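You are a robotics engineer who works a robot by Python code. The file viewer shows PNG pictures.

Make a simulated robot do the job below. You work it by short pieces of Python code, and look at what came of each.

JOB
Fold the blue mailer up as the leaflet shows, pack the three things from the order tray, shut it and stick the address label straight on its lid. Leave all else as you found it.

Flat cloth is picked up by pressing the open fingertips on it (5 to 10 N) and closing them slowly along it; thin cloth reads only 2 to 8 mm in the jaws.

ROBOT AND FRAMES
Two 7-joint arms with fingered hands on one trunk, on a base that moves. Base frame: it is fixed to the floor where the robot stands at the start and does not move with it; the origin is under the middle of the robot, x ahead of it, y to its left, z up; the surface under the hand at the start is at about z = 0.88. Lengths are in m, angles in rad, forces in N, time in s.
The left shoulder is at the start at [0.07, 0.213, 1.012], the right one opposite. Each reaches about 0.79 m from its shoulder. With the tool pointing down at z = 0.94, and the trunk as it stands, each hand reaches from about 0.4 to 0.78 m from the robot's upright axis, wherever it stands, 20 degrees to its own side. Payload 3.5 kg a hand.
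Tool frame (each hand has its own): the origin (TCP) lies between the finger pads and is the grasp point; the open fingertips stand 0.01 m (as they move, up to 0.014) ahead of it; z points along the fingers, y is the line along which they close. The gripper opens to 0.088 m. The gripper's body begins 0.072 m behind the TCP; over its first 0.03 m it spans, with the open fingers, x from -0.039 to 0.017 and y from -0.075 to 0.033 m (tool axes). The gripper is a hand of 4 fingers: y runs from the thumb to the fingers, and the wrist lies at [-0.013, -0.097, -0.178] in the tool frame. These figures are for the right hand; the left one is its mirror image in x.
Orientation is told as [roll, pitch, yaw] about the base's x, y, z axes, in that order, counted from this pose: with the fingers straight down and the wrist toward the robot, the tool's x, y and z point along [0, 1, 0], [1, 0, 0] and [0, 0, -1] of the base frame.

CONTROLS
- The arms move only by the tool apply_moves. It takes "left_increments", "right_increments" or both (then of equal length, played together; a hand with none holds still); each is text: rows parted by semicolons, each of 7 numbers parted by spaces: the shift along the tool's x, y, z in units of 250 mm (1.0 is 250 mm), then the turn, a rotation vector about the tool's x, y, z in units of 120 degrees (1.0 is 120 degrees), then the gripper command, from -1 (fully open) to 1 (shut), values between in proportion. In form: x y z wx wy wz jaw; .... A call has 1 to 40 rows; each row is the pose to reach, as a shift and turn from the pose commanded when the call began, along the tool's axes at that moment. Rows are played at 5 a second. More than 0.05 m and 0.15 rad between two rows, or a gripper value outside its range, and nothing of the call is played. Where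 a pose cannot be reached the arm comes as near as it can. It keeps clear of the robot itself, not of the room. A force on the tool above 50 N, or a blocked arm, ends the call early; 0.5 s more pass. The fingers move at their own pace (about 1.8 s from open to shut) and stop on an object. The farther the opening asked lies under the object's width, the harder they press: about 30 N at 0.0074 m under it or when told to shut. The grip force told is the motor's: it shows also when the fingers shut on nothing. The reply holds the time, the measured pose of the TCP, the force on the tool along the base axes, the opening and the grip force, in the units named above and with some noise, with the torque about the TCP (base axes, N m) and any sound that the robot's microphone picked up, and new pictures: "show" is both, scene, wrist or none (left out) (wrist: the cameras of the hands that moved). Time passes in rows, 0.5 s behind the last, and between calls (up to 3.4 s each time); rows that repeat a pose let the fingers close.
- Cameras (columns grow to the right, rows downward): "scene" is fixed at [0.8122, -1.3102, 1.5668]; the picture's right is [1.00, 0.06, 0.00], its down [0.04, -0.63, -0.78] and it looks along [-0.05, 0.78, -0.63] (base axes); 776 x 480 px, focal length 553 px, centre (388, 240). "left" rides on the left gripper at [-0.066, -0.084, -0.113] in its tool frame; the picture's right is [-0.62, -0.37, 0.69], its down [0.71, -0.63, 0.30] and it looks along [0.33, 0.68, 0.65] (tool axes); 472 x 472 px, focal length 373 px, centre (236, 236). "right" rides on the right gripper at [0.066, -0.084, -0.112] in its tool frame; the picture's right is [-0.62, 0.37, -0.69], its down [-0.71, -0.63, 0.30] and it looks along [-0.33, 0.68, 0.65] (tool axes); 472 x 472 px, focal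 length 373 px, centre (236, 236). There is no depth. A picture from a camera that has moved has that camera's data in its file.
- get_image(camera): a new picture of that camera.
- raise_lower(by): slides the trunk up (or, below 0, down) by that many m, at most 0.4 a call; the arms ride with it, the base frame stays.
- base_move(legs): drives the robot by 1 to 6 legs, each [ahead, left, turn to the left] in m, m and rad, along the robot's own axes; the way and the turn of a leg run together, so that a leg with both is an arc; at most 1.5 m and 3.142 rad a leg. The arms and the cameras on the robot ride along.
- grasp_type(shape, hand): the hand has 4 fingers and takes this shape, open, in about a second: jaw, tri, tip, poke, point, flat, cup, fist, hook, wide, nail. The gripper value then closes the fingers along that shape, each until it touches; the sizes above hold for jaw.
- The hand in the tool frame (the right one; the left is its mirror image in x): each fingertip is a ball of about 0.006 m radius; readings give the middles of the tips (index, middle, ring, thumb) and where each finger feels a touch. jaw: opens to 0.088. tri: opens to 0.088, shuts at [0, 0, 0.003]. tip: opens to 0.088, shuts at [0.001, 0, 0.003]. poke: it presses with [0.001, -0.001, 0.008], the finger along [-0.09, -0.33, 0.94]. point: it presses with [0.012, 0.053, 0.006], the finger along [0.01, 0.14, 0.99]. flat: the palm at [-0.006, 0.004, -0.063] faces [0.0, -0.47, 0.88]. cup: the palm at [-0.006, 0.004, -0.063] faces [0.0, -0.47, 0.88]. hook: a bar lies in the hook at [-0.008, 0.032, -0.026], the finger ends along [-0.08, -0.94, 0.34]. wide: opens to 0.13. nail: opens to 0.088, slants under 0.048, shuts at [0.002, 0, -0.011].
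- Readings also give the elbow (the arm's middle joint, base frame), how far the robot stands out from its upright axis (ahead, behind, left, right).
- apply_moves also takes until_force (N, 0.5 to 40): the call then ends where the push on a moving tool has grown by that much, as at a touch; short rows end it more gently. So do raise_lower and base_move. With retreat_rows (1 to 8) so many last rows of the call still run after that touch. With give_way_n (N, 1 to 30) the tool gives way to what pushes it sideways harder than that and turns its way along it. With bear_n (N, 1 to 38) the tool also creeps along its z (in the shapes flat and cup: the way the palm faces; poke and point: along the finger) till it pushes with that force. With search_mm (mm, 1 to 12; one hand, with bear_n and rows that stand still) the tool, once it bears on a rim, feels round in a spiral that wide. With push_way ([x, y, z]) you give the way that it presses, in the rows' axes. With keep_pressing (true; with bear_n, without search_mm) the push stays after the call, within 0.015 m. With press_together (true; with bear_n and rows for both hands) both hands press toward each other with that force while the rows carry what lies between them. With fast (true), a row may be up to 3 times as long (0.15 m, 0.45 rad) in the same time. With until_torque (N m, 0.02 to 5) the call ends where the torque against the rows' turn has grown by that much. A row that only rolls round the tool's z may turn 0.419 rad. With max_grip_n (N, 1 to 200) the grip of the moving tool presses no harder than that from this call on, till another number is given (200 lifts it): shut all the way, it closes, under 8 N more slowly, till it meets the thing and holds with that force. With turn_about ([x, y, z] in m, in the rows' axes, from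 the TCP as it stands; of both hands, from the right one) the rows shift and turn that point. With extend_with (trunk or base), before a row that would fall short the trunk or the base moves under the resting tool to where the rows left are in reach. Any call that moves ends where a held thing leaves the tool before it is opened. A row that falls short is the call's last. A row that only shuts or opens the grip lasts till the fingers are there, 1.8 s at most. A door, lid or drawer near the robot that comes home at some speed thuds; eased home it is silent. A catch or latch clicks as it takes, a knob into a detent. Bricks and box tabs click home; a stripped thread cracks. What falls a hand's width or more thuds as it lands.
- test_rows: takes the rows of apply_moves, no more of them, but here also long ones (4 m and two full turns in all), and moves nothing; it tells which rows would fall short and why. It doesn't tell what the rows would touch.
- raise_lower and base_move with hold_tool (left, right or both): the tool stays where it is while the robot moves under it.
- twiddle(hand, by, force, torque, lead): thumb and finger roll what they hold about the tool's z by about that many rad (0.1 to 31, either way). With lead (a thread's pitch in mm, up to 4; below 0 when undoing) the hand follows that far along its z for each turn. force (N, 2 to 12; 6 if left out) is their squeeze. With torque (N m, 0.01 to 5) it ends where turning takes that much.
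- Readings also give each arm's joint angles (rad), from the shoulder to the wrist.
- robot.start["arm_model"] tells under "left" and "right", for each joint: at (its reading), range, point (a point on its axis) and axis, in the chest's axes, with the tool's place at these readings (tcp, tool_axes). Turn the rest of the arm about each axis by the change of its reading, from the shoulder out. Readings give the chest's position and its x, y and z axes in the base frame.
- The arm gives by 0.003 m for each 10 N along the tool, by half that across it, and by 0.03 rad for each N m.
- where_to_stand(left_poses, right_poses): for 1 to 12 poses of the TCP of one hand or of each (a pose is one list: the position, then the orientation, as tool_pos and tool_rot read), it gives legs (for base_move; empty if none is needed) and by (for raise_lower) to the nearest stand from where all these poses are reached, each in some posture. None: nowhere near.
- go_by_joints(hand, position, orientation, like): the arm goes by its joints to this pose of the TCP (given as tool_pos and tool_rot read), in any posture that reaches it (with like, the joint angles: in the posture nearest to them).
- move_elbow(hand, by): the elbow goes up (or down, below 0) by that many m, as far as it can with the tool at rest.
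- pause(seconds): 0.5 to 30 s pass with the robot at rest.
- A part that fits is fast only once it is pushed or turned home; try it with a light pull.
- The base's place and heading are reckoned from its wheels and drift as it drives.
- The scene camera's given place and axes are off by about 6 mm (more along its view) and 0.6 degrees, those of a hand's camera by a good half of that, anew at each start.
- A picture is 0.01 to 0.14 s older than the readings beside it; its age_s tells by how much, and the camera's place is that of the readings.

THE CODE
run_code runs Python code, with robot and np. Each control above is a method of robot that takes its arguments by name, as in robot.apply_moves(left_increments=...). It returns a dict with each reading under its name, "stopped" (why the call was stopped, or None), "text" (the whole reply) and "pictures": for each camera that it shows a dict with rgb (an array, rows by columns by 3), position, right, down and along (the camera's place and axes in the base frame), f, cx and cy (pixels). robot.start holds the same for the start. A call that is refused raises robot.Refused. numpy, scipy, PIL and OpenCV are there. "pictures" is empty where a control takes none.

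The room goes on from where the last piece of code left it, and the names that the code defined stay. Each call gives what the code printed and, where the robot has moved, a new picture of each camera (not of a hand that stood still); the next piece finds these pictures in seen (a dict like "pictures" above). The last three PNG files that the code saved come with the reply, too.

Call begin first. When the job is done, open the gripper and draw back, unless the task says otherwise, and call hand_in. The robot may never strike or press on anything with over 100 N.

Request:
begin()

```text
The code runs in /workdir/runs/start0.
clock: 0.0
left_tool_pos: [0.5124, -0.0123, 1.0749]
left_tool_rot: [0.0, 0.003, 0.0]
left_contact_force: [-0.7, -0.5, 0.5]
left_moment: [-0.02, -0.01, 0.04]
left_finger_gap: 0.0876
left_gripper_force: 0.0
left_shape: jaw
left_fingertips: [[-0.005, 0.0485, 0.002], [0.0085, 0.0497, 0.0028], [0.0229, 0.0499, -0.0004], [-0.0006, -0.0503, 0.0011]]
left_joint angles: [2.883, -0.175, 0.637, 1.466, 0.546, -0.745, 0.152]
left_elbow: [0.1651, 0.145, 1.2862]
right_tool_pos: [0.3696, -0.423, 1.1316]
right_tool_rot: [0.001, 0.001, 0.002]
right_contact_force: [0.2, -0.1, 0.0]
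right_moment: [-0.01, 0.01, 0.0]
right_finger_gap: 0.0877
right_gripper_force: 0.2
right_shape: jaw
right_fingertips: [[0.0053, 0.0489, 0.0027], [-0.0096, 0.0509, 0.0031], [-0.0236, 0.0494, -0.0004], [-0.0008, -0.0504, 0.0011]]
right_joint angles: [2.964, -0.052, -1.283, 1.597, -1.306, -0.737, 0.035]
right_elbow: [0.1326, -0.2274, 1.3022]
trunk travel left (down, up): [-0.575, 0.265]
robot x, y, heading: [0.0041, -0.0019, 0.001]
stands out: [0.576, 0.265, 0.273, 0.475]
chest position: [0.0021, -0.0004, 1.0117]
chest axes: [[1.0, 0.0, -0.0021], [0.0, 1.0, 0.0013], [0.0021, -0.0013, 1.0]]
at 0 s; pictures: scene, right, left
```

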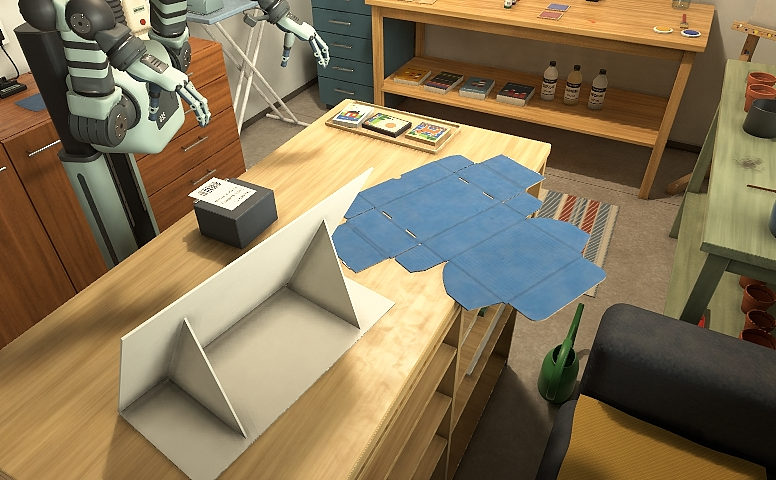

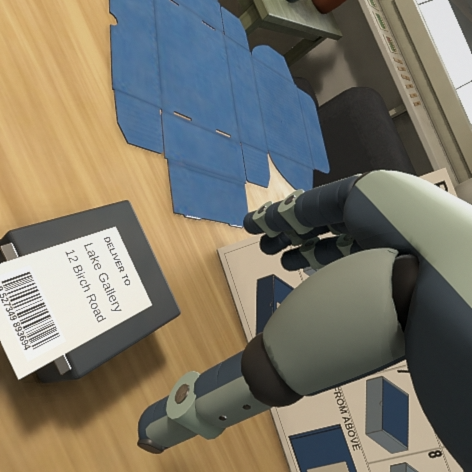

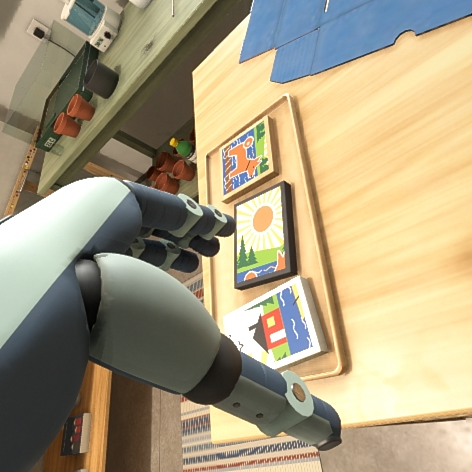

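```python
import numpy as np, cv2, os, json
from PIL import Image
print(os.getcwd())
st=robot.start
print(st.keys())
for k,v in st['pictures'].items():
    print(k,{a:(b if a!='rgb' else b.shape) for a,b in v.items()})
print(st['arm_model'])
im=Image.fromarray(st['pictures']['scene']['rgb'])
im.crop((300,80,640,340)).resize((1360,1040),Image.LANCZOS).save('a.png')
```

```text
/workdir/runs/start0
dict_keys(['stopped', 'text', 'clock', 'left_tool_pos', 'left_tool_rot', 'left_contact_force', 'left_moment', 'left_finger_gap', 'left_gripper_force', 'left_shape', 'left_fingertips', 'left_joint angles', 'left_elbow', 'right_tool_pos', 'right_tool_rot', 'right_contact_force', 'right_moment', 'right_finger_gap', 'right_gripper_force', 'right_shape', 'right_fingertips', 'right_joint angles', 'right_elbow', 'trunk travel left (down, up)', 'robot x, y, heading', 'stands out', 'chest position', 'chest axes', 'pictures', 'arm_model'])
scene {'position': array([ 0.8122, -1.3102,  1.5668]), 'right': array([0.9981, 0.0623, 0.    ]), 'down': array([ 0.0392, -0.6289, -0.7765]), 'along': array([-0.0483,  0.775 , -0.6301]), 'f': 552.7, 'cx': 388.0, 'cy': 240.0, 'age_s': 0.109, 'rgb': (480, 776, 3)}
right {'position': array([ 0.2855, -0.3598,  1.2436]), 'right': array([ 0.3682, -0.621 ,  0.6919]), 'down': array([-0.6314, -0.7133, -0.3043]), 'along': array([ 0.6824, -0.3249, -0.6548]), 'f': 373.2, 'cx': 236.0, 'cy': 236.0, 'age_s': 0.039, 'rgb': (472, 472, 3)}
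left {'position': array([ 0.4281, -0.0792,  1.1882]), 'right': array([-0.37  , -0.6192, -0.6926]), 'down': array([-0.6306,  0.7149, -0.3022]), 'along': array([ 0.6822,  0.3249, -0.655 ]), 'f': 373.2, 'cx': 236.0, 'cy': 236.0, 'age_s': 0.017, 'rgb': (472, 472, 3)}
{'left': {'at': [2.88328, -0.17366, 0.63687, 1.46608, 0.54559, -0.74491, 0.15219], 'range': [[-1.15192, 2.96706], [-0.40143, 2.56563], [-2.56563, 2.56563], [0.03491, 2.51327], [-1.46608, 1.46608], [-2.00713, 2.00713], [-3.00197, 3.00197]], 'point': [[0.0679, 0.1467, 0.0001], [0.0679, 0.2142, 0.0], [0.09, 0.199, 0.0844], [0.1633, 0.1466, 0.2725], [0.3396, 0.0103, 0.2562], [0.4104, 0.0029, 0.2431], [0.4436, 0.0028, 0.1993]], 'axis': [[0.0, -1.0, 0.0013], [-0.9673, 0.0003, 0.2535], [-0.2497, 0.1716, -0.953], [0.6105, 0.7918, -0.0173], [0.1697, -0.1094, 0.9794], [-0.1204, -0.9887, -0.0896], [-0.604, 0.0014, 0.797]], 'slides': [False, False, False, False, False, False, False], 'tcp': [0.5077, -0.01, 0.0656], 'tool_axes': [[-0.0004, 1.0, -0.002], [1.0, 0.0004, 0.0027], [0.0027, -0.002, -1.0]]}, 'right': {'at': [2.96287, -0.05166, -1.28299, 1.59767, -1.30638, -0.73723, 0.03473], 'range': [[-1.15192, 2.96706], [-0.40143, 2.56563], [-2.56563, 2.56563], [0.03491, 2.51327], [-1.46608, 1.46608], [-2.00713, 2.00713], [-3.00197, 3.00197]], 'point': [[0.0679, -0.1441, 0.0005], [0.0679, -0.2116, 0.0006], [0.0834, -0.2069, 0.0876], [0.128, -0.2236, 0.2907], [0.1961, -0.4353, 0.3133], [0.2671, -0.4336, 0.3], [0.3004, -0.4337, 0.2561]], 'axis': [[0.0, -1.0, 0.0013], [0.9844, -0.0002, -0.1758], [0.1756, 0.053, 0.983], [0.9414, 0.2832, -0.1834], [-0.1832, -0.0272, -0.9827], [0.0274, -0.9994, 0.0225], [0.6044, -0.0014, -0.7967]], 'slides': [False, False, False, False, False, False, False], 'tcp': [0.3646, -0.4213, 0.1224], 'tool_axes':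 [[0.0002, 1.0, -0.0016], [1.0, -0.0002, 0.0032], [0.0032, -0.0016, -1.0]]}}
at 0 s; pictures: a.png
```

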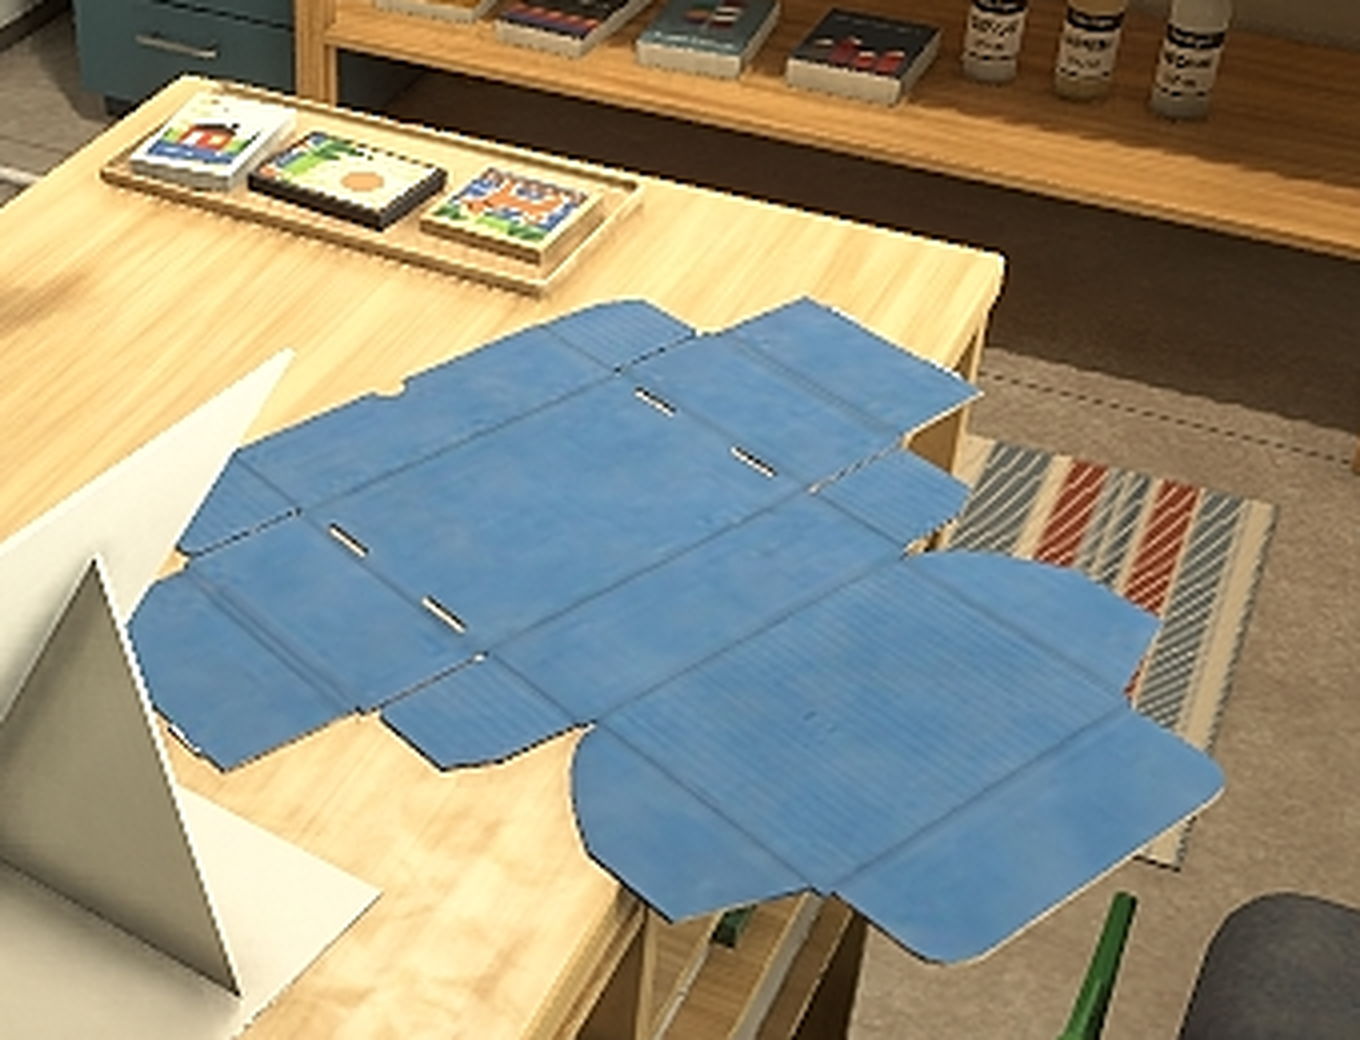

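```python
from scipy.spatial.transform import Rotation as Rot, Slerp
import time
R0=np.array([[0,1,0],[1,0,0],[0,0,-1.]]).T
def rpy2R(r): return Rot.from_euler('xyz',r).as_matrix()@R0
def R2rpy(R): return Rot.from_matrix(R@R0.T).as_euler('xyz')
def ray(p,u,v):
    d=np.array(p['along'])+np.array(p['right'])*(u-p['cx'])/p['f']+np.array(p['down'])*(v-p['cy'])/p['f']
    return np.array(p['position']),d/np.linalg.norm(d)
def bp(p,u,v,z=0.88):
    o,d=ray(p,u,v); return o+d*(z-o[2])/d[2]
def proj(p,X):
    X=np.asarray(X,float)-np.array(p['position'])
    a=X@np.array(p['along'])
    return np.stack([p['cx']+p['f']*(X@np.array(p['right']))/a,p['cy']+p['f']*(X@np.array(p['down']))/a],-1)
def ortho(p,x0,x1,y0,y1,z=0.88,res=0.001,grid=0.05):
    # picture: up = +x, left = +y
    xs=np.arange(x1,x0,-res); ys=np.arange(y1,y0,-res)
    X,Y=np.meshgrid(xs,ys,indexing='ij')
    P=np.stack([X,Y,np.full_like(X,z)],-1)
    uv=proj(p,P).astype(np.float32)
    a=(P-np.array(p['position']))@np.array(p['along'])
    uv[a<=0]=-10
    im=cv2.remap(p['rgb'],uv[...,0],uv[...,1],cv2.INTER_CUBIC)
    im=np.ascontiguousarray(im)
    if grid:
        for x in np.arange(np.ceil(x0/grid)*grid,x1,grid):
            r=int(round((x1-x)/res)); cv2.line(im,(0,r),(12,r),(255,0,0),1); cv2.putText(im,'%.2f'%x,(14,r+4),0,0.4,(255,0,0),1)
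            for y in np.arange(np.ceil(y0/grid)*grid,y1,grid):
                c=int(round((y1-y)/res)); cv2.drawMarker(im,(c,r),(255,0,0),cv2.MARKER_CROSS,5,1)
        for y in np.arange(np.ceil(y0/grid)*grid,y1,grid):
            c=int(round((y1-y)/res)); cv2.putText(im,'%.2f'%y,(c-16,12),0,0.4,(255,0,0),1)
    return im
def save(im,n): Image.fromarray(im).save(n)
P0=st['pictures']
save(ortho(P0['scene'],0.2,1.25,-0.95,0.3),'a.png')
```

```text
at 0 s; pictures: a.png
```

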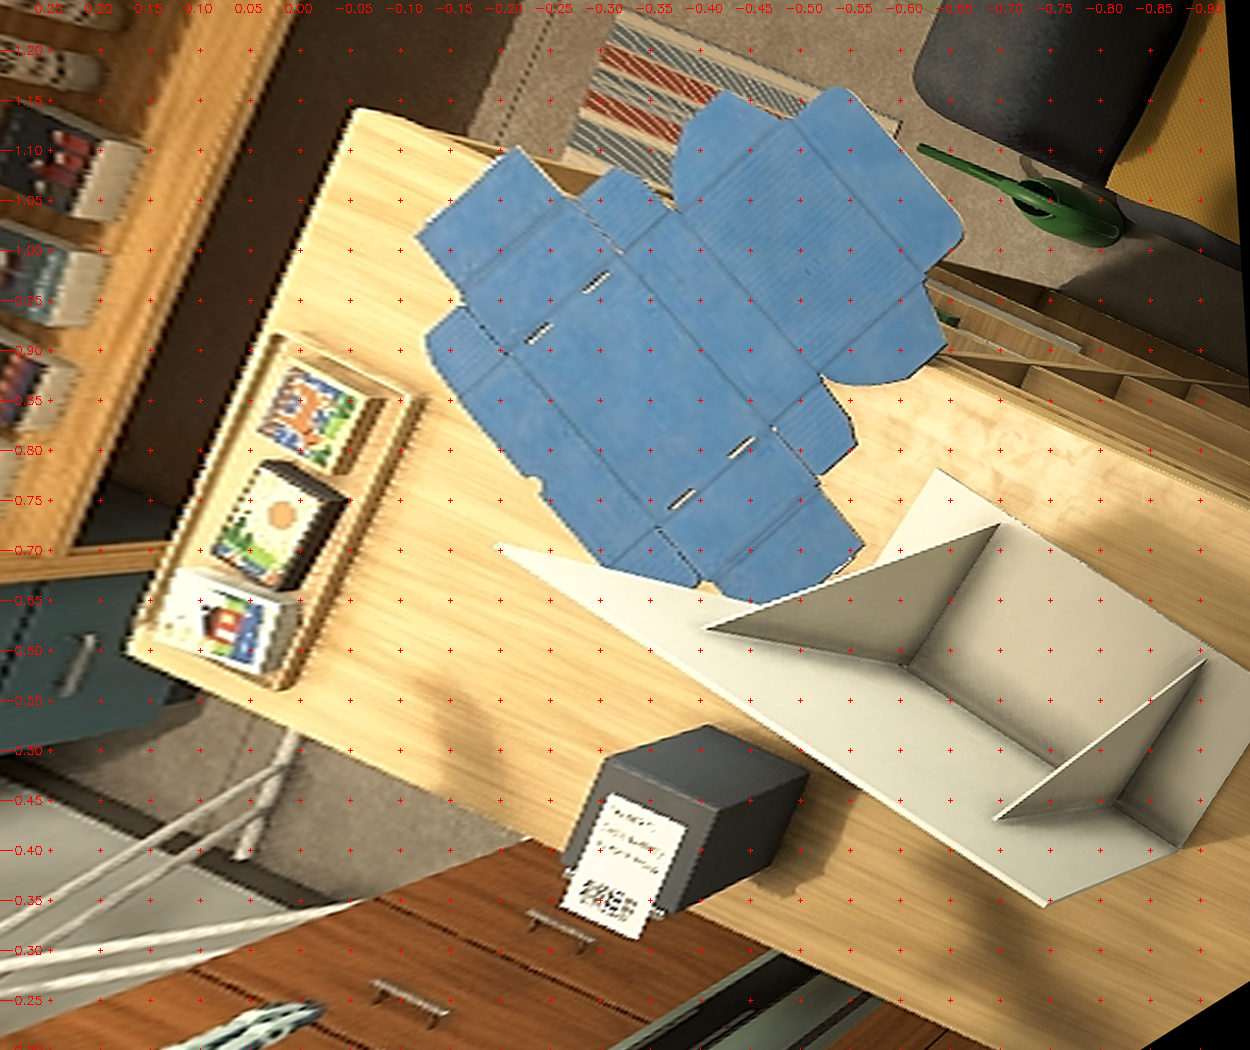

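```python
S={'last':st}
G={'left':-1.0,'right':-1.0}
def upd(r):
    S['last']=r
    return r
def pose(h):
    r=S['last']; return np.array(r[h+'_tool_pos'],float), rpy2R(r[h+'_tool_rot'])
def brief(r=None,hs=('left','right')):
    r=r or S['last']
    s='t=%.1f stop=%s'%(r['clock'],r['stopped'])
    for h in hs:
        s+='\n %s p=%s rpy=%s F=%s gap=%.4f gf=%.1f'%(h[0].upper(),np.round(r[h+'_tool_pos'],4).tolist(),np.round(r[h+'_tool_rot'],3).tolist(),r[h+'_contact_force'],r[h+'_finger_gap'],r[h+'_gripper_force'])
    print(s)
    for l in r['text'].split('\n'):
        if any(w in l for w in ('sound','heard','short','touch','click','thud')): print('  >',l)
def rowstr(p0,R_0,wps):
    out=[]
    for p,R,g in wps:
        d=R_0.T@(np.array(p)-p0)/0.25
        w=Rot.from_matrix(R_0.T@R).as_rotvec()/(2*np.pi/3)
        out.append(' '.join('%.5f'%x for x in list(d)+list(w)+[g]))
    return '; '.join(out)
def interp(p0,R_0,p1,R1,n):
    rv=Rot.from_matrix(R_0.T@R1).as_rotvec()
    return [(p0+(np.array(p1)-p0)*(i/n), R_0@Rot.from_rotvec(rv*i/n).as_matrix()) for i in range(1,n+1)]
def nsteps(p0,R_0,p1,R1,dl=0.03,da=0.12):
    return int(max(1,np.ceil(np.linalg.norm(np.array(p1)-p0)/dl),np.ceil(Rot.from_matrix(R_0.T@R1).magnitude()/da)))
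def plan(h,targets,g=None,dl=0.03,da=0.12):
    p0,R_0=pose(h); p,R=p0,R_0; w=[]
    g=G[h] if g is None else g
    for t in targets:
        p1=np.array(t[0],float) if t[0] is not None else p
        R1=t[1] if len(t)>1 and t[1] is not None else R
        if len(t)>2 and t[2] is not None: g=t[2]
        n=nsteps(p,R,p1,R1,dl,da)
        w+=[(a,b,g) for a,b in interp(p,R,p1,R1,n)]
        p,R=p1,R1
    return p0,R_0,w
def mv(h,targets,g=None,dl=0.03,da=0.12,test=False,**kw):
    p0,R_0,w=plan(h,targets,g,dl,da)
    if test:
        r=robot.test_rows(**{h+'_increments':rowstr(p0,R_0,w)}); print(r['text']); return r
    assert len(w)<=40,len(w)
    r=upd(robot.apply_moves(**{h+'_increments':rowstr(p0,R_0,w)},**kw)); G[h]=w[-1][2]
    return r
def Rz(a): return Rot.from_euler('z',a).as_matrix()
def img(c):
    r=robot.get_image(camera=c); return r['pictures'][c]
r=mv('right',[([0.33,-0.47,1.17],rpy2R([0,-0.2,-0.6]))],test=True)
r=mv('right',[([0.33,-0.47,1.17],rpy2R([0,-0.2,-0.6]))]); print(r['text'])
```

```text
every row is in reach
right fingertips at the last pose, as now bent (base frame): [[0.371, -0.493, 1.179], [0.364, -0.506, 1.178], [0.356, -0.517, 1.181], [0.288, -0.442, 1.16]]
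clock: 2.5
left_tool_pos: [0.5122, -0.0121, 1.0748]
left_tool_rot: [0.002, 0.003, 0.0]
left_contact_force: [1.5, -0.3, 0.2]
left_moment: [-0.03, 0.01, -0.01]
left_finger_gap: 0.0876
left_gripper_force: 0.1
left_shape: jaw
left_fingertips: [[-0.005, 0.0485, 0.002], [0.0085, 0.0497, 0.0028], [0.0229, 0.0499, -0.0004], [-0.0006, -0.0503, 0.0011]]
left_joint angles: [2.883, -0.175, 0.637, 1.466, 0.546, -0.745, 0.152]
left_elbow: [0.1651, 0.145, 1.2862]
right_tool_pos: [0.3265, -0.4681, 1.1692]
right_tool_rot: [-0.003, -0.202, -0.601]
right_contact_force: [1.2, 0.0, -0.5]
right_moment: [0.02, 0.02, 0.0]
right_finger_gap: 0.0877
right_gripper_force: 0.1
right_shape: jaw
right_fingertips: [[0.0053, 0.0489, 0.0027], [-0.0096, 0.0509, 0.0031], [-0.0236, 0.0494, -0.0004], [-0.0008, -0.0504, 0.0011]]
right_joint angles: [2.845, -0.3, -1.658, 1.791, -1.189, -0.52, 0.253]
right_elbow: [0.1527, -0.1504, 1.2906]
right joints allow a turn about the tool's z of: [0.0, -0.524]
trunk travel left (down, up): [-0.575, 0.265]
robot x, y, heading: [0.0041, -0.0019, 0.001]
stands out: [0.576, 0.265, 0.273, 0.526]
chest position: [0.002, -0.0, 1.012]
chest axes: [[1.0, 0.0, -0.0019], [0.0, 1.0, 0.0009], [0.0019, -0.0009, 1.0]]
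at 2 s; pictures: scene, right
```

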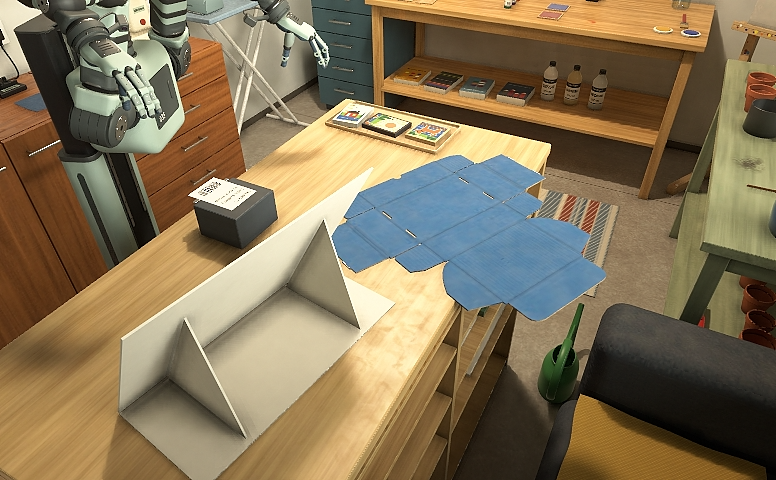

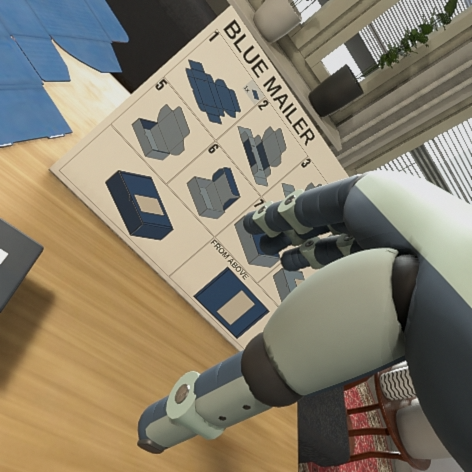

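```python
def tri(*obs):
    A=np.zeros((3,3)); b=np.zeros(3)
    for p,u,v in obs:
        o,d=ray(p,u,v); M=np.eye(3)-np.outer(d,d); A+=M; b+=M@o
    X=np.linalg.solve(A,b)
    return X,[np.round(proj(p,X)-[u,v],1).tolist() for p,u,v in obs]
pr=seen['right']; ps=seen['scene']
print(tri((ps,373,168),(pr,229,6)))
print(bp(pr,50,168),bp(pr,240,347),bp(P0['right'],218,249))
for z in (1.05,1.08,1.1): print(bp(ps,122,338,z))
print(bp(ps,119,413))
```

```text
(array([ 0.74889122, -0.61245972,  1.14019036]), [[1.6, -2.8], [-0.5, 4.3]])
[ 0.62119968 -0.52747455  0.88      ] [ 0.4123044  -0.85858395  0.88      ] [ 0.61989619 -0.52620286  0.88      ]
[ 0.46103396 -0.8837827   1.05      ]
[ 0.48141898 -0.90853602  1.08      ]
[ 0.495009   -0.92503824  1.1       ]
[ 0.40175912 -0.87929221  0.88      ]
at 2 s; pictures: none, as the robot has not moved
```

```python
CAM={'right':dict(p=np.array([0.066,-0.084,-0.112]),r=np.array([-0.62,0.37,-0.69]),d=np.array([-0.71,-0.63,0.30]),a=np.array([-0.33,0.68,0.65])),
     'left':dict(p=np.array([-0.066,-0.084,-0.113]),r=np.array([-0.62,-0.37,0.69]),d=np.array([0.71,-0.63,0.30]),a=np.array([0.33,0.68,0.65]))}
def un(v): v=np.array(v,float); return v/np.linalg.norm(v)
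def align(a,b):
    a=un(a);b=un(b);c=np.cross(a,b);s=np.linalg.norm(c)
    return Rot.from_rotvec(c/s*np.arctan2(s,a@b)).as_matrix() if s>1e-9 else np.eye(3)
def lookpose(h,T,dist,Rref,uv=None,dirn=None):
    c=CAM[h]
    if uv is None: uv=(150,150) if h=='right' else (322,150)
    dt=un(c['a']+c['r']*(uv[0]-236)/373+c['d']*(uv[1]-236)/373)
    R=Rref if dirn is None else align(Rref@dt,dirn)@Rref
    cp=np.array(T)-R@dt*dist
    return cp-R@c['p'],R
LB=np.array([0.620,-0.527,0.88]); LU=un([-0.528,-0.849,0]); LV=un([0.849*0.5,-0.528*0.5,0.866]); LN=np.cross(LU,LV); print(LN)
def leaf(p,res=0.0004,u0=-0.01,u1=0.43,v0=-0.01,v1=0.31):
    U,V=np.meshgrid(np.arange(u0,u1,res),np.arange(v1,v0,-res))
    P=LB+U[...,None]*LU+V[...,None]*LV
    uv=proj(p,P).astype(np.float32)
    return cv2.remap(p['rgb'],uv[...,0],uv[...,1],cv2.INTER_CUBIC)
save(leaf(pr),'a.png')
for u in (0.1,0.3):
    T=LB+LU*u+LV*0.19
    p,R=lookpose('right',T,0.26,rpy2R([0,-0.2,-0.9]),dirn=-LN)
    print(p,R2rpy(R)); mv('right',[(p,R)],test=True)
```

```text
[-0.73544094  0.4573767   0.49993317]
[ 0.51574793 -0.64854745  1.07780887] [ 0.17423499 -0.25405576 -0.67276508]
every row is in reach
right fingertips at the last pose, as now bent (base frame): [[0.558, -0.676, 1.09], [0.551, -0.688, 1.087], [0.542, -0.699, 1.088], [0.48, -0.62, 1.066]]
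[ 0.41012601 -0.8183827   1.07780887] [ 0.17423499 -0.25405576 -0.67276508]
right hand would fall short: row 12, 13 (row 12: the arm is stretched; short by 0.016 m and 0.0 rad; the last pose is in reach with the trunk moved by 0.2 m; with extend_with the robot looks for a place from which the rows are in reach)
right fingertips at the last pose, as now bent (base frame): [[0.453, -0.846, 1.09], [0.445, -0.858, 1.087], [0.436, -0.869, 1.087], [0.374, -0.79, 1.065]]
at 2 s; pictures: scene, a.png
```

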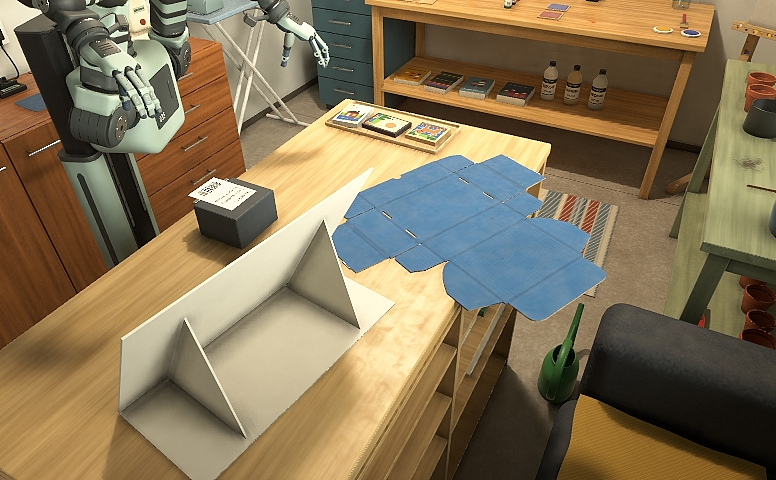

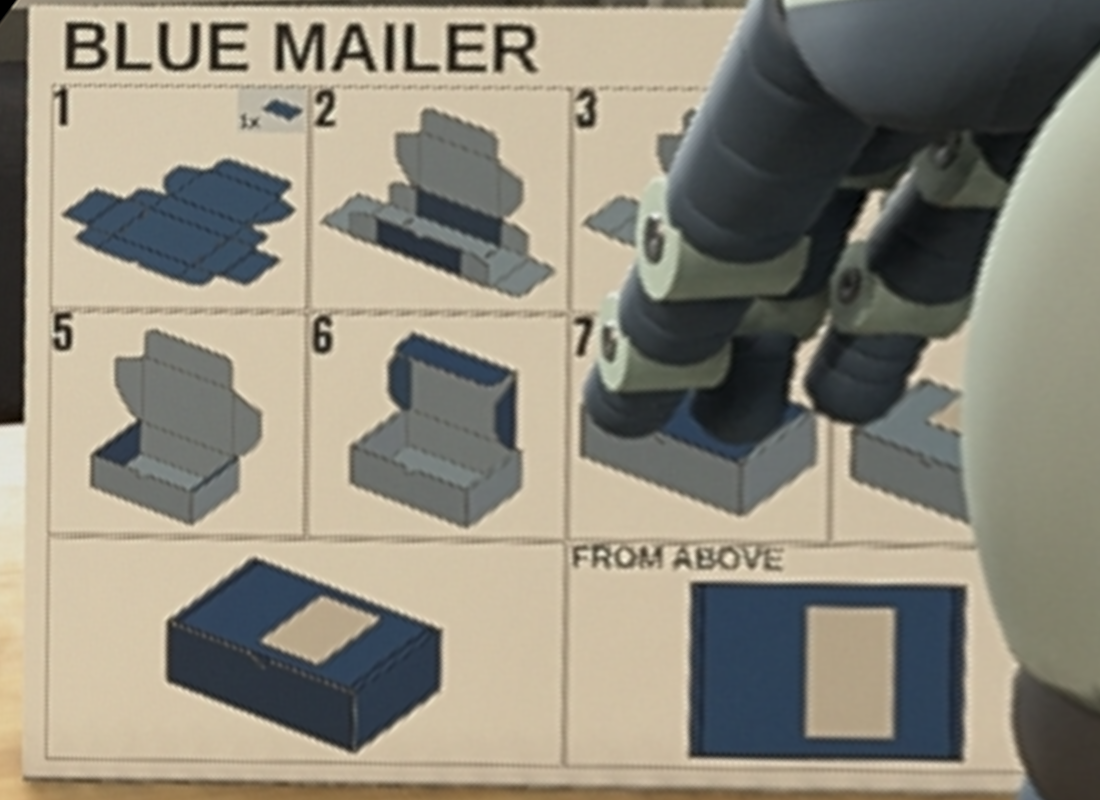

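```python
LP=[]
for (u,v,d) in ((0.10,0.19,0.25),(0.22,0.19,0.25),(0.32,0.19,0.30)):
    T=LB+LU*u+LV*v
    p,R=lookpose('right',T,d,rpy2R([0,-0.2,-0.9]),dirn=-LN,uv=(150,150) if u<0.3 else (170,150))
    r=mv('right',[(p,R)],dl=0.025); brief(hs=['right'])
    robot.pause(seconds=0.5)
    LP.append(img('right'))
save(leaf(LP[0],0.00025,0,0.24,0.08,0.30),'a.png')
save(leaf(LP[1],0.00025,0.1,0.36,0.08,0.30),'b.png')
save(leaf(LP[2],0.00025,0.18,0.44,0.0,0.30),'c.png')
```

```text
t=5.5 stop=None
 R p=[0.5246, -0.6535, 1.0728] rpy=[0.177, -0.253, -0.671] F=[-0.7, -0.8, 0.6] gap=0.0877 gf=0.1
t=7.6 stop=None
 R p=[0.4617, -0.7579, 1.0728] rpy=[0.178, -0.251, -0.68] F=[-0.2, 0.4, -0.3] gap=0.0877 gf=0.1
t=8.8 stop=None
 R p=[0.4485, -0.7638, 1.0758] rpy=[0.177, -0.252, -0.667] F=[0.1, -0.2, 0.3] gap=0.0877 gf=0.0
  > right hand out of reach, approached as far as the arm can: row 1 (row 1: the arm is stretched; short by 0.006 m and 0.0 rad)
at 9 s; pictures: scene, right, a.png, b.png, c.png
```

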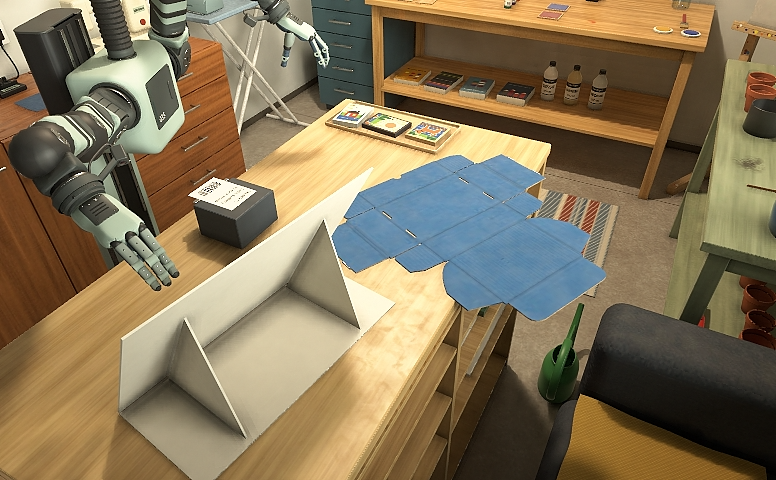

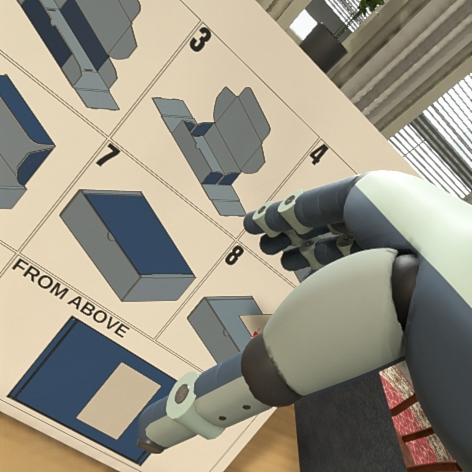

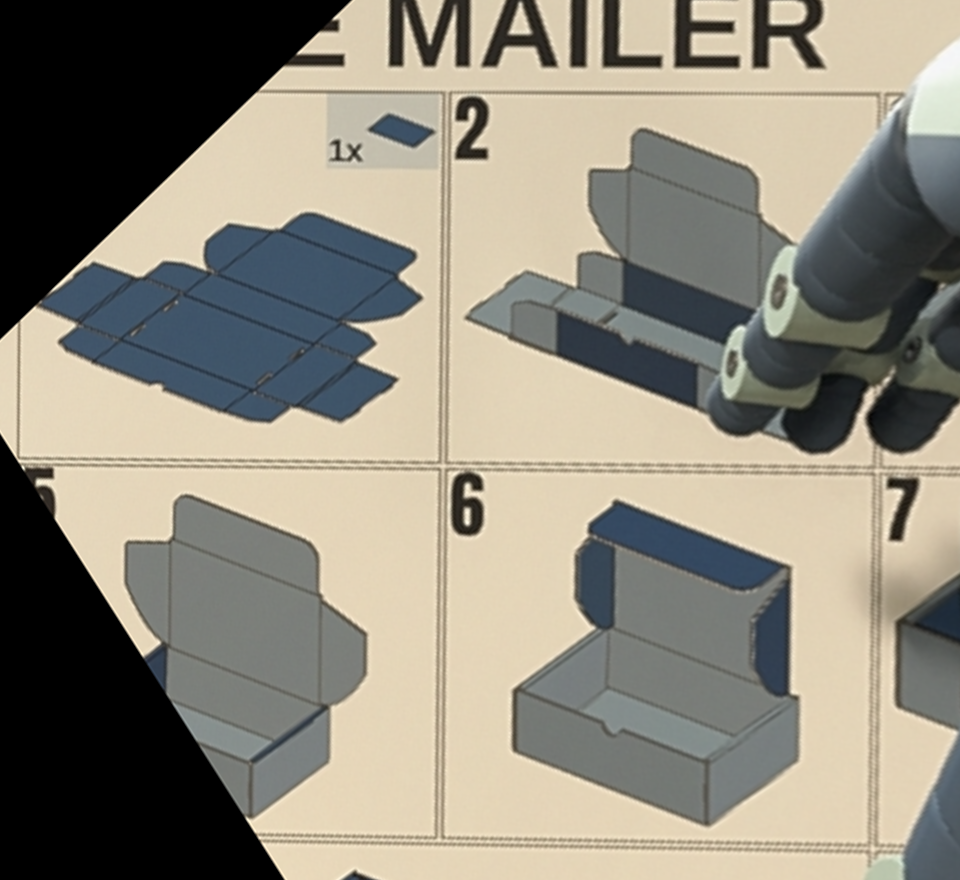

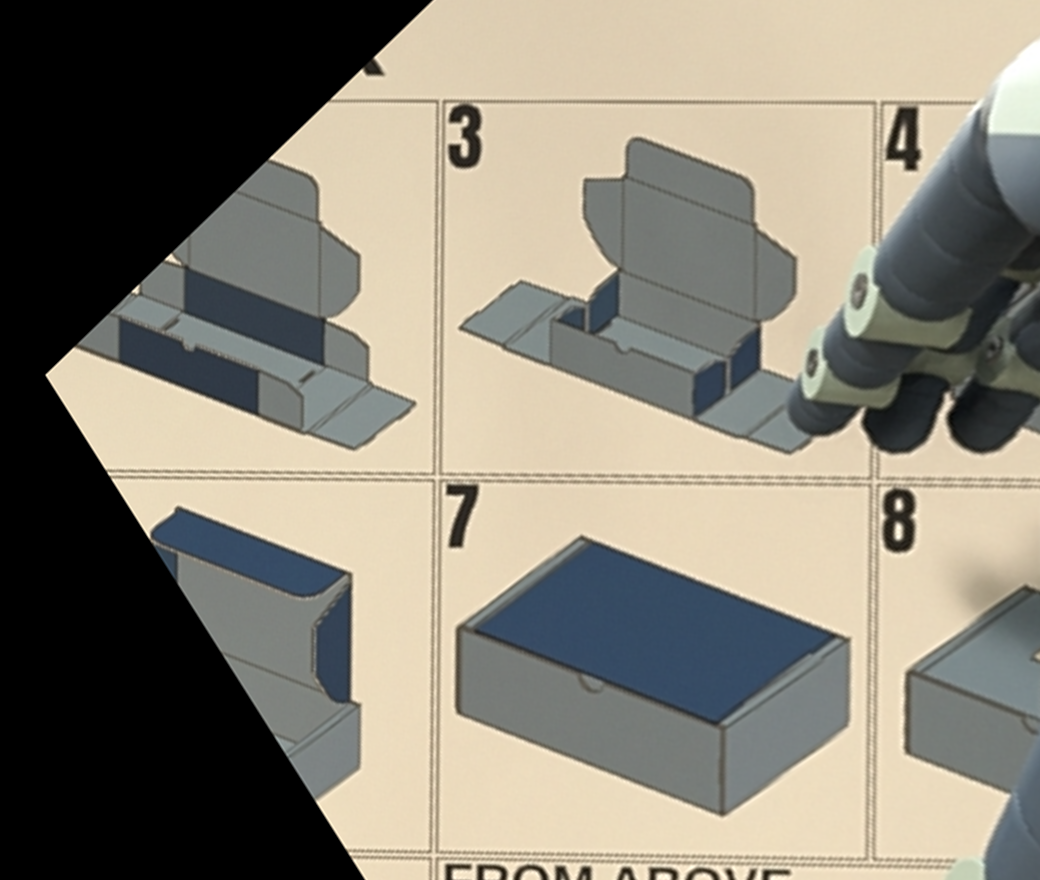

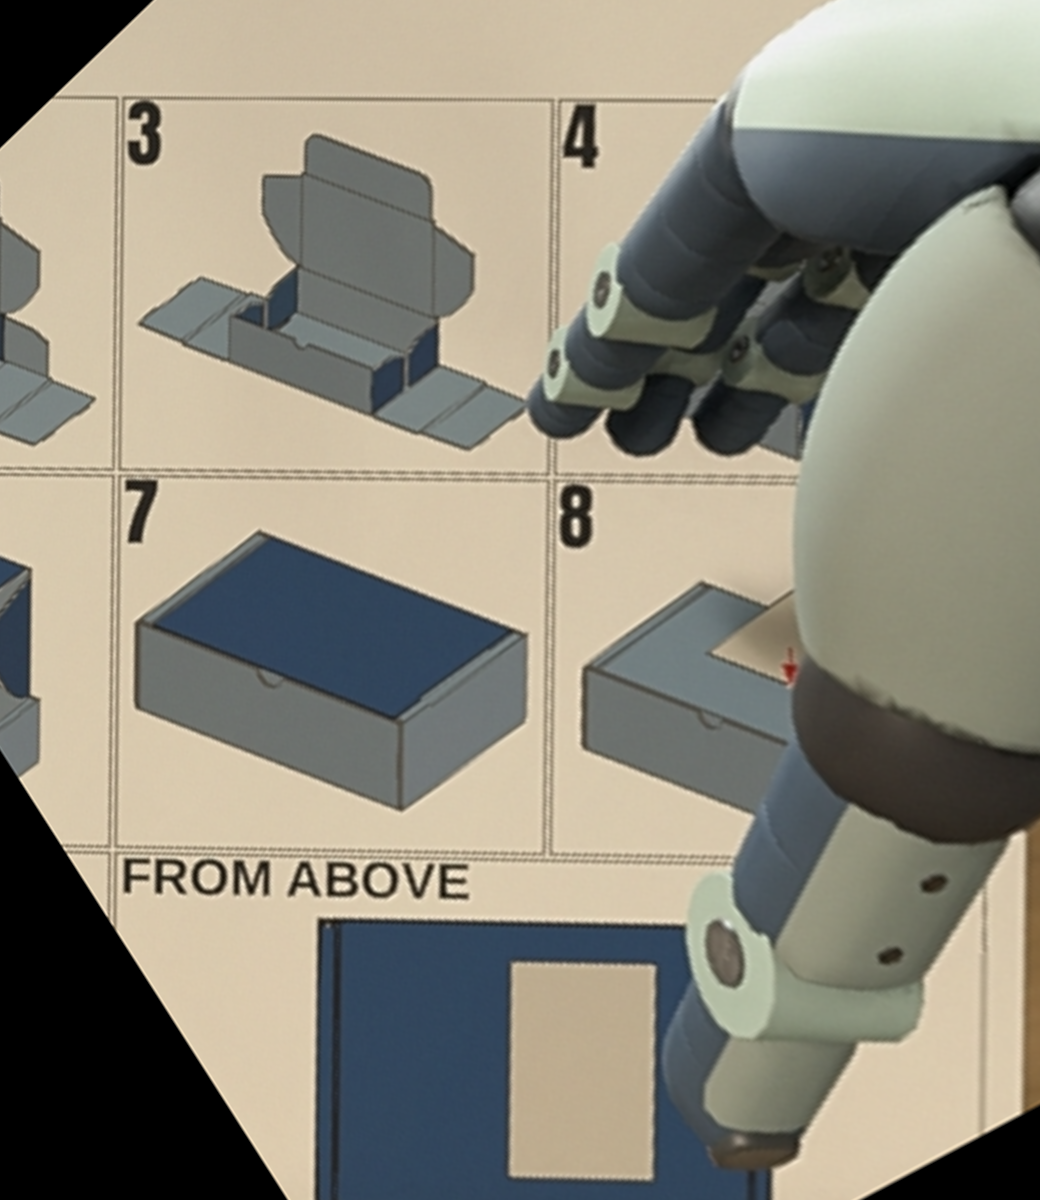

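```python
T=LB+LU*0.36+LV*0.17
p,R=lookpose('right',T,0.33,rpy2R([0,-0.2,-1.1]),dirn=un(-LN+0.45*LU),uv=(140,170))
print(p,R2rpy(R),(p-LB)@LN)
r=mv('right',[(p,R)],test=True)
r=mv('right',[(p,R)],dl=0.025); brief(hs=['right'])
robot.pause(seconds=0.5)
LP.append(img('right'))
save(leaf(LP[-1],0.00025,0.18,0.44,0.0,0.30),'c.png')
```

```text
[ 0.36225783 -0.75856552  1.10019936] [ 0.05012737 -0.36598162 -1.02917391] 0.19372643331010508
every row is in reach
right fingertips at the last pose, as now bent (base frame): [[0.388, -0.795, 1.117], [0.377, -0.803, 1.116], [0.364, -0.81, 1.118], [0.336, -0.718, 1.082]]
t=10.9 stop=None
 R p=[0.3612, -0.7561, 1.1011] rpy=[0.043, -0.368, -1.03] F=[-0.1, 0.5, -0.5] gap=0.0877 gf=0.0
at 11 s; pictures: scene, right, c.png
```

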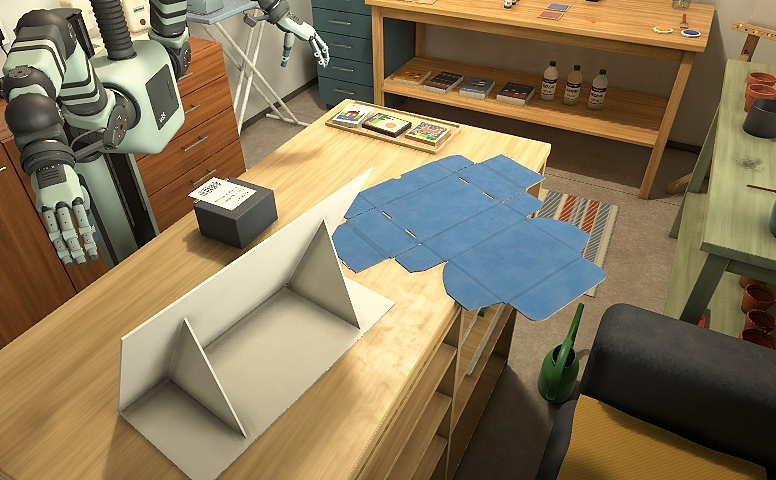

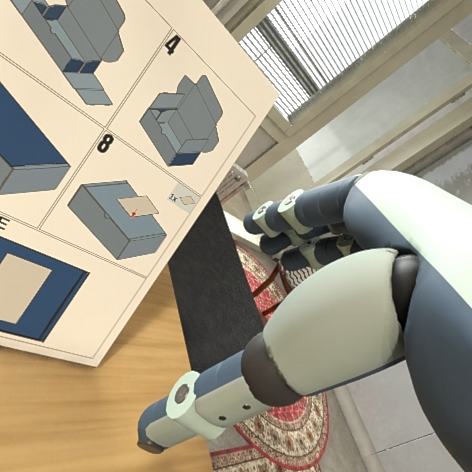

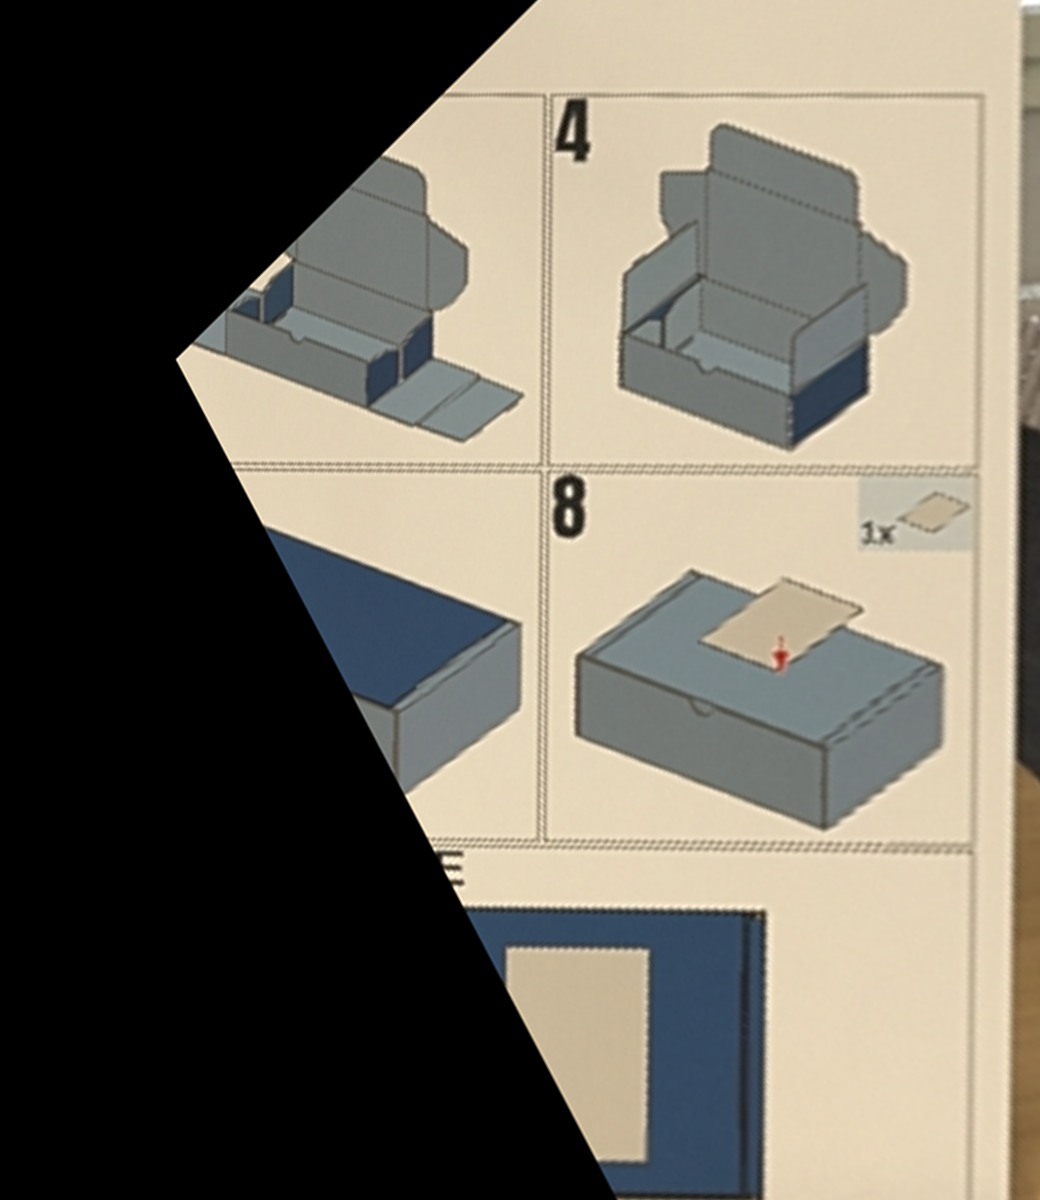

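```python
r=mv('right',[([0.36,-0.55,1.17],rpy2R([0,-0.2,-0.6])),([0.45,-0.32,1.13],rpy2R([0,0,-0.3]))],dl=0.03); brief()
print(r['text'])
```

```text
t=15.2 stop=None
 L p=[0.5122, -0.0121, 1.0761] rpy=[0.002, 0.003, 0.0] F=[-0.1, 0.0, 0.3] gap=0.0876 gf=0.1
 R p=[0.4492, -0.3203, 1.1303] rpy=[0.006, -0.003, -0.306] F=[0.8, 0.5, -0.3] gap=0.0877 gf=0.0
clock: 15.2
left_tool_pos: [0.5122, -0.0121, 1.0761]
left_tool_rot: [0.002, 0.003, 0.0]
left_contact_force: [-0.1, 0.0, 0.3]
left_moment: [0.0, -0.01, -0.01]
left_finger_gap: 0.0876
left_gripper_force: 0.1
left_shape: jaw
left_fingertips: [[-0.005, 0.0485, 0.002], [0.0085, 0.0497, 0.0028], [0.0229, 0.0499, -0.0004], [-0.0006, -0.0503, 0.0011]]
left_joint angles: [2.883, -0.175, 0.637, 1.466, 0.546, -0.745, 0.152]
left_elbow: [0.1642, 0.1469, 1.288]
right_tool_pos: [0.4492, -0.3203, 1.1303]
right_tool_rot: [0.006, -0.003, -0.306]
right_contact_force: [0.8, 0.5, -0.3]
right_moment: [0.0, 0.03, 0.0]
right_finger_gap: 0.0877
right_gripper_force: 0.0
right_shape: jaw
right_fingertips: [[0.0053, 0.0489, 0.0027], [-0.0096, 0.0509, 0.0031], [-0.0236, 0.0494, -0.0004], [-0.0008, -0.0504, 0.0011]]
right_joint angles: [2.958, -0.353, -0.941, 1.696, -0.939, -0.702, 0.426]
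right_elbow: [0.1408, -0.1345, 1.2906]
right joints allow a turn about the tool's z of: [0.0, -1.571]
trunk travel left (down, up): [-0.575, 0.265]
robot x, y, heading: [0.0041, -0.0019, 0.001]
stands out: [0.576, 0.265, 0.274, 0.368]
chest position: [0.0028, -0.0003, 1.0114]
chest axes: [[1.0, 0.0, -0.0023], [0.0, 1.0, 0.0005], [0.0023, -0.0005, 1.0]]
at 15 s; pictures: scene, right
```

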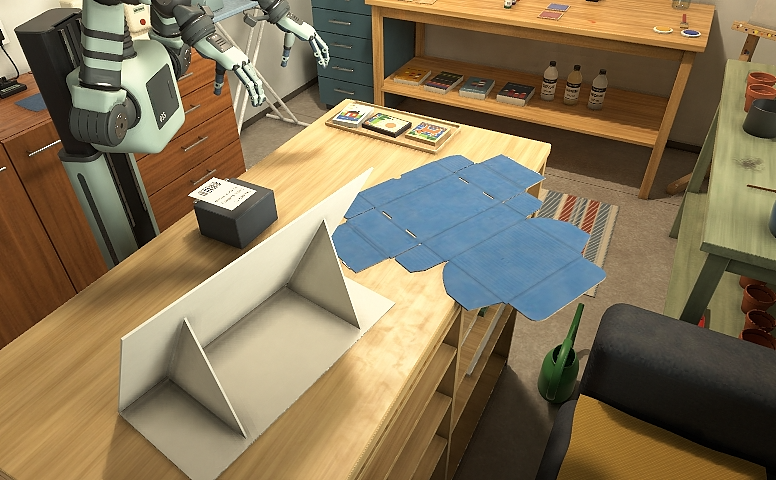

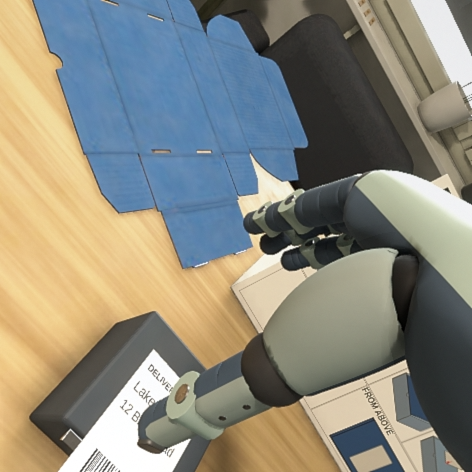

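```python
AM=st['arm_model']
def chest(r=None):
    r=r or S['last']; return np.array(r['chest position']), np.array(r['chest axes']).T
def fk(h,q,full=False):
    m=AM[h]; R=np.eye(3); t=np.zeros(3); pts=[]; axs=[]
    for i in range(7):
        p=np.array(m['point'][i]); a=un(m['axis'][i])
        pts.append(R@p+t); axs.append(R@a)
        Ri=Rot.from_rotvec(a*(q[i]-m['at'][i])).as_matrix()
        t=R@(p-Ri@p)+t; R=R@Ri
    P=R@np.array(m['tcp'])+t; RR=R@np.array(m['tool_axes']).T
    return (P,RR,np.array(pts),np.array(axs)) if full else (P,RR)
for h in ('left','right'):
    P,RR=fk(h,S['last'][h+'_joint angles']); c,C=chest(); print(c+C@P,R2rpy(C@RR),pose(h)[0])
r=mv('left',[([0.38,0.2,1.1],rpy2R([-0.2,0.6,0.0]))],test=True)
```

```text
[ 0.51057806 -0.0105399   1.07543648] [-8.99624199e-05 -1.17763894e-04  1.93886200e-04] [ 0.5122 -0.0121  1.0761]
[ 0.44761294 -0.31908593  1.13155575] [ 0.00339058 -0.00438786 -0.30506087] [ 0.4492 -0.3203  1.1303]
every row is in reach
left fingertips at the last pose, as now bent (base frame): [[0.419, 0.195, 1.07], [0.417, 0.208, 1.067], [0.417, 0.223, 1.067], [0.337, 0.2, 1.126]]
at 15 s; pictures: scene
```

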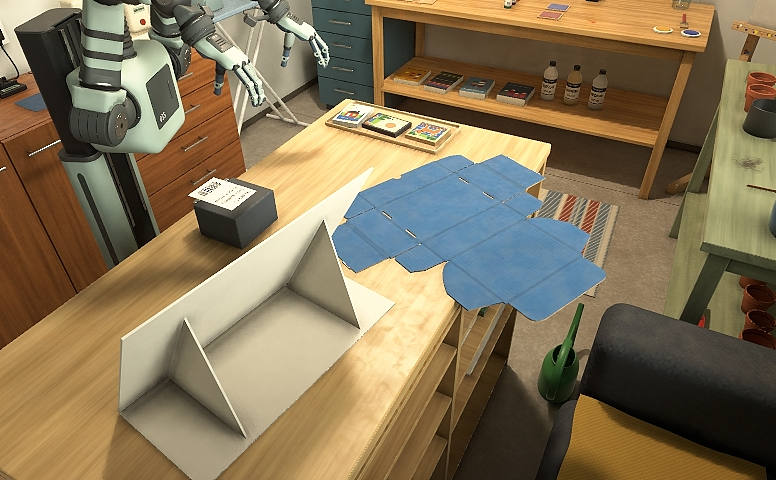

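```python
r=mv('left',[([0.38,0.05,1.1],rpy2R([-0.45,0.7,0.0]))],test=True)
r=mv('left',[([0.38,0.05,1.1],rpy2R([-0.45,0.7,0.0]))]); brief()
pl=img('left')
save(ortho(pl,-0.3,0.9,-0.6,0.6,z=0.0,res=0.002,grid=0.1),'a.png')
save(ortho(pl,0.1,0.8,-0.3,0.4,z=0.88,res=0.001,grid=0.1),'b.png')
```

```text
every row is in reach
left fingertips at the last pose, as now bent (base frame): [[0.417, 0.045, 1.068], [0.413, 0.057, 1.062], [0.411, 0.071, 1.059], [0.34, 0.05, 1.131]]
t=17.1 stop=None
 L p=[0.3807, 0.0493, 1.0998] rpy=[-0.451, 0.696, 0.002] F=[-0.9, 0.5, 0.4] gap=0.0876 gf=0.1
 R p=[0.4488, -0.3207, 1.1309] rpy=[0.005, -0.001, -0.306] F=[1.6, 0.2, -0.3] gap=0.0877 gf=0.2
at 17 s; pictures: scene, left, a.png, b.png
```

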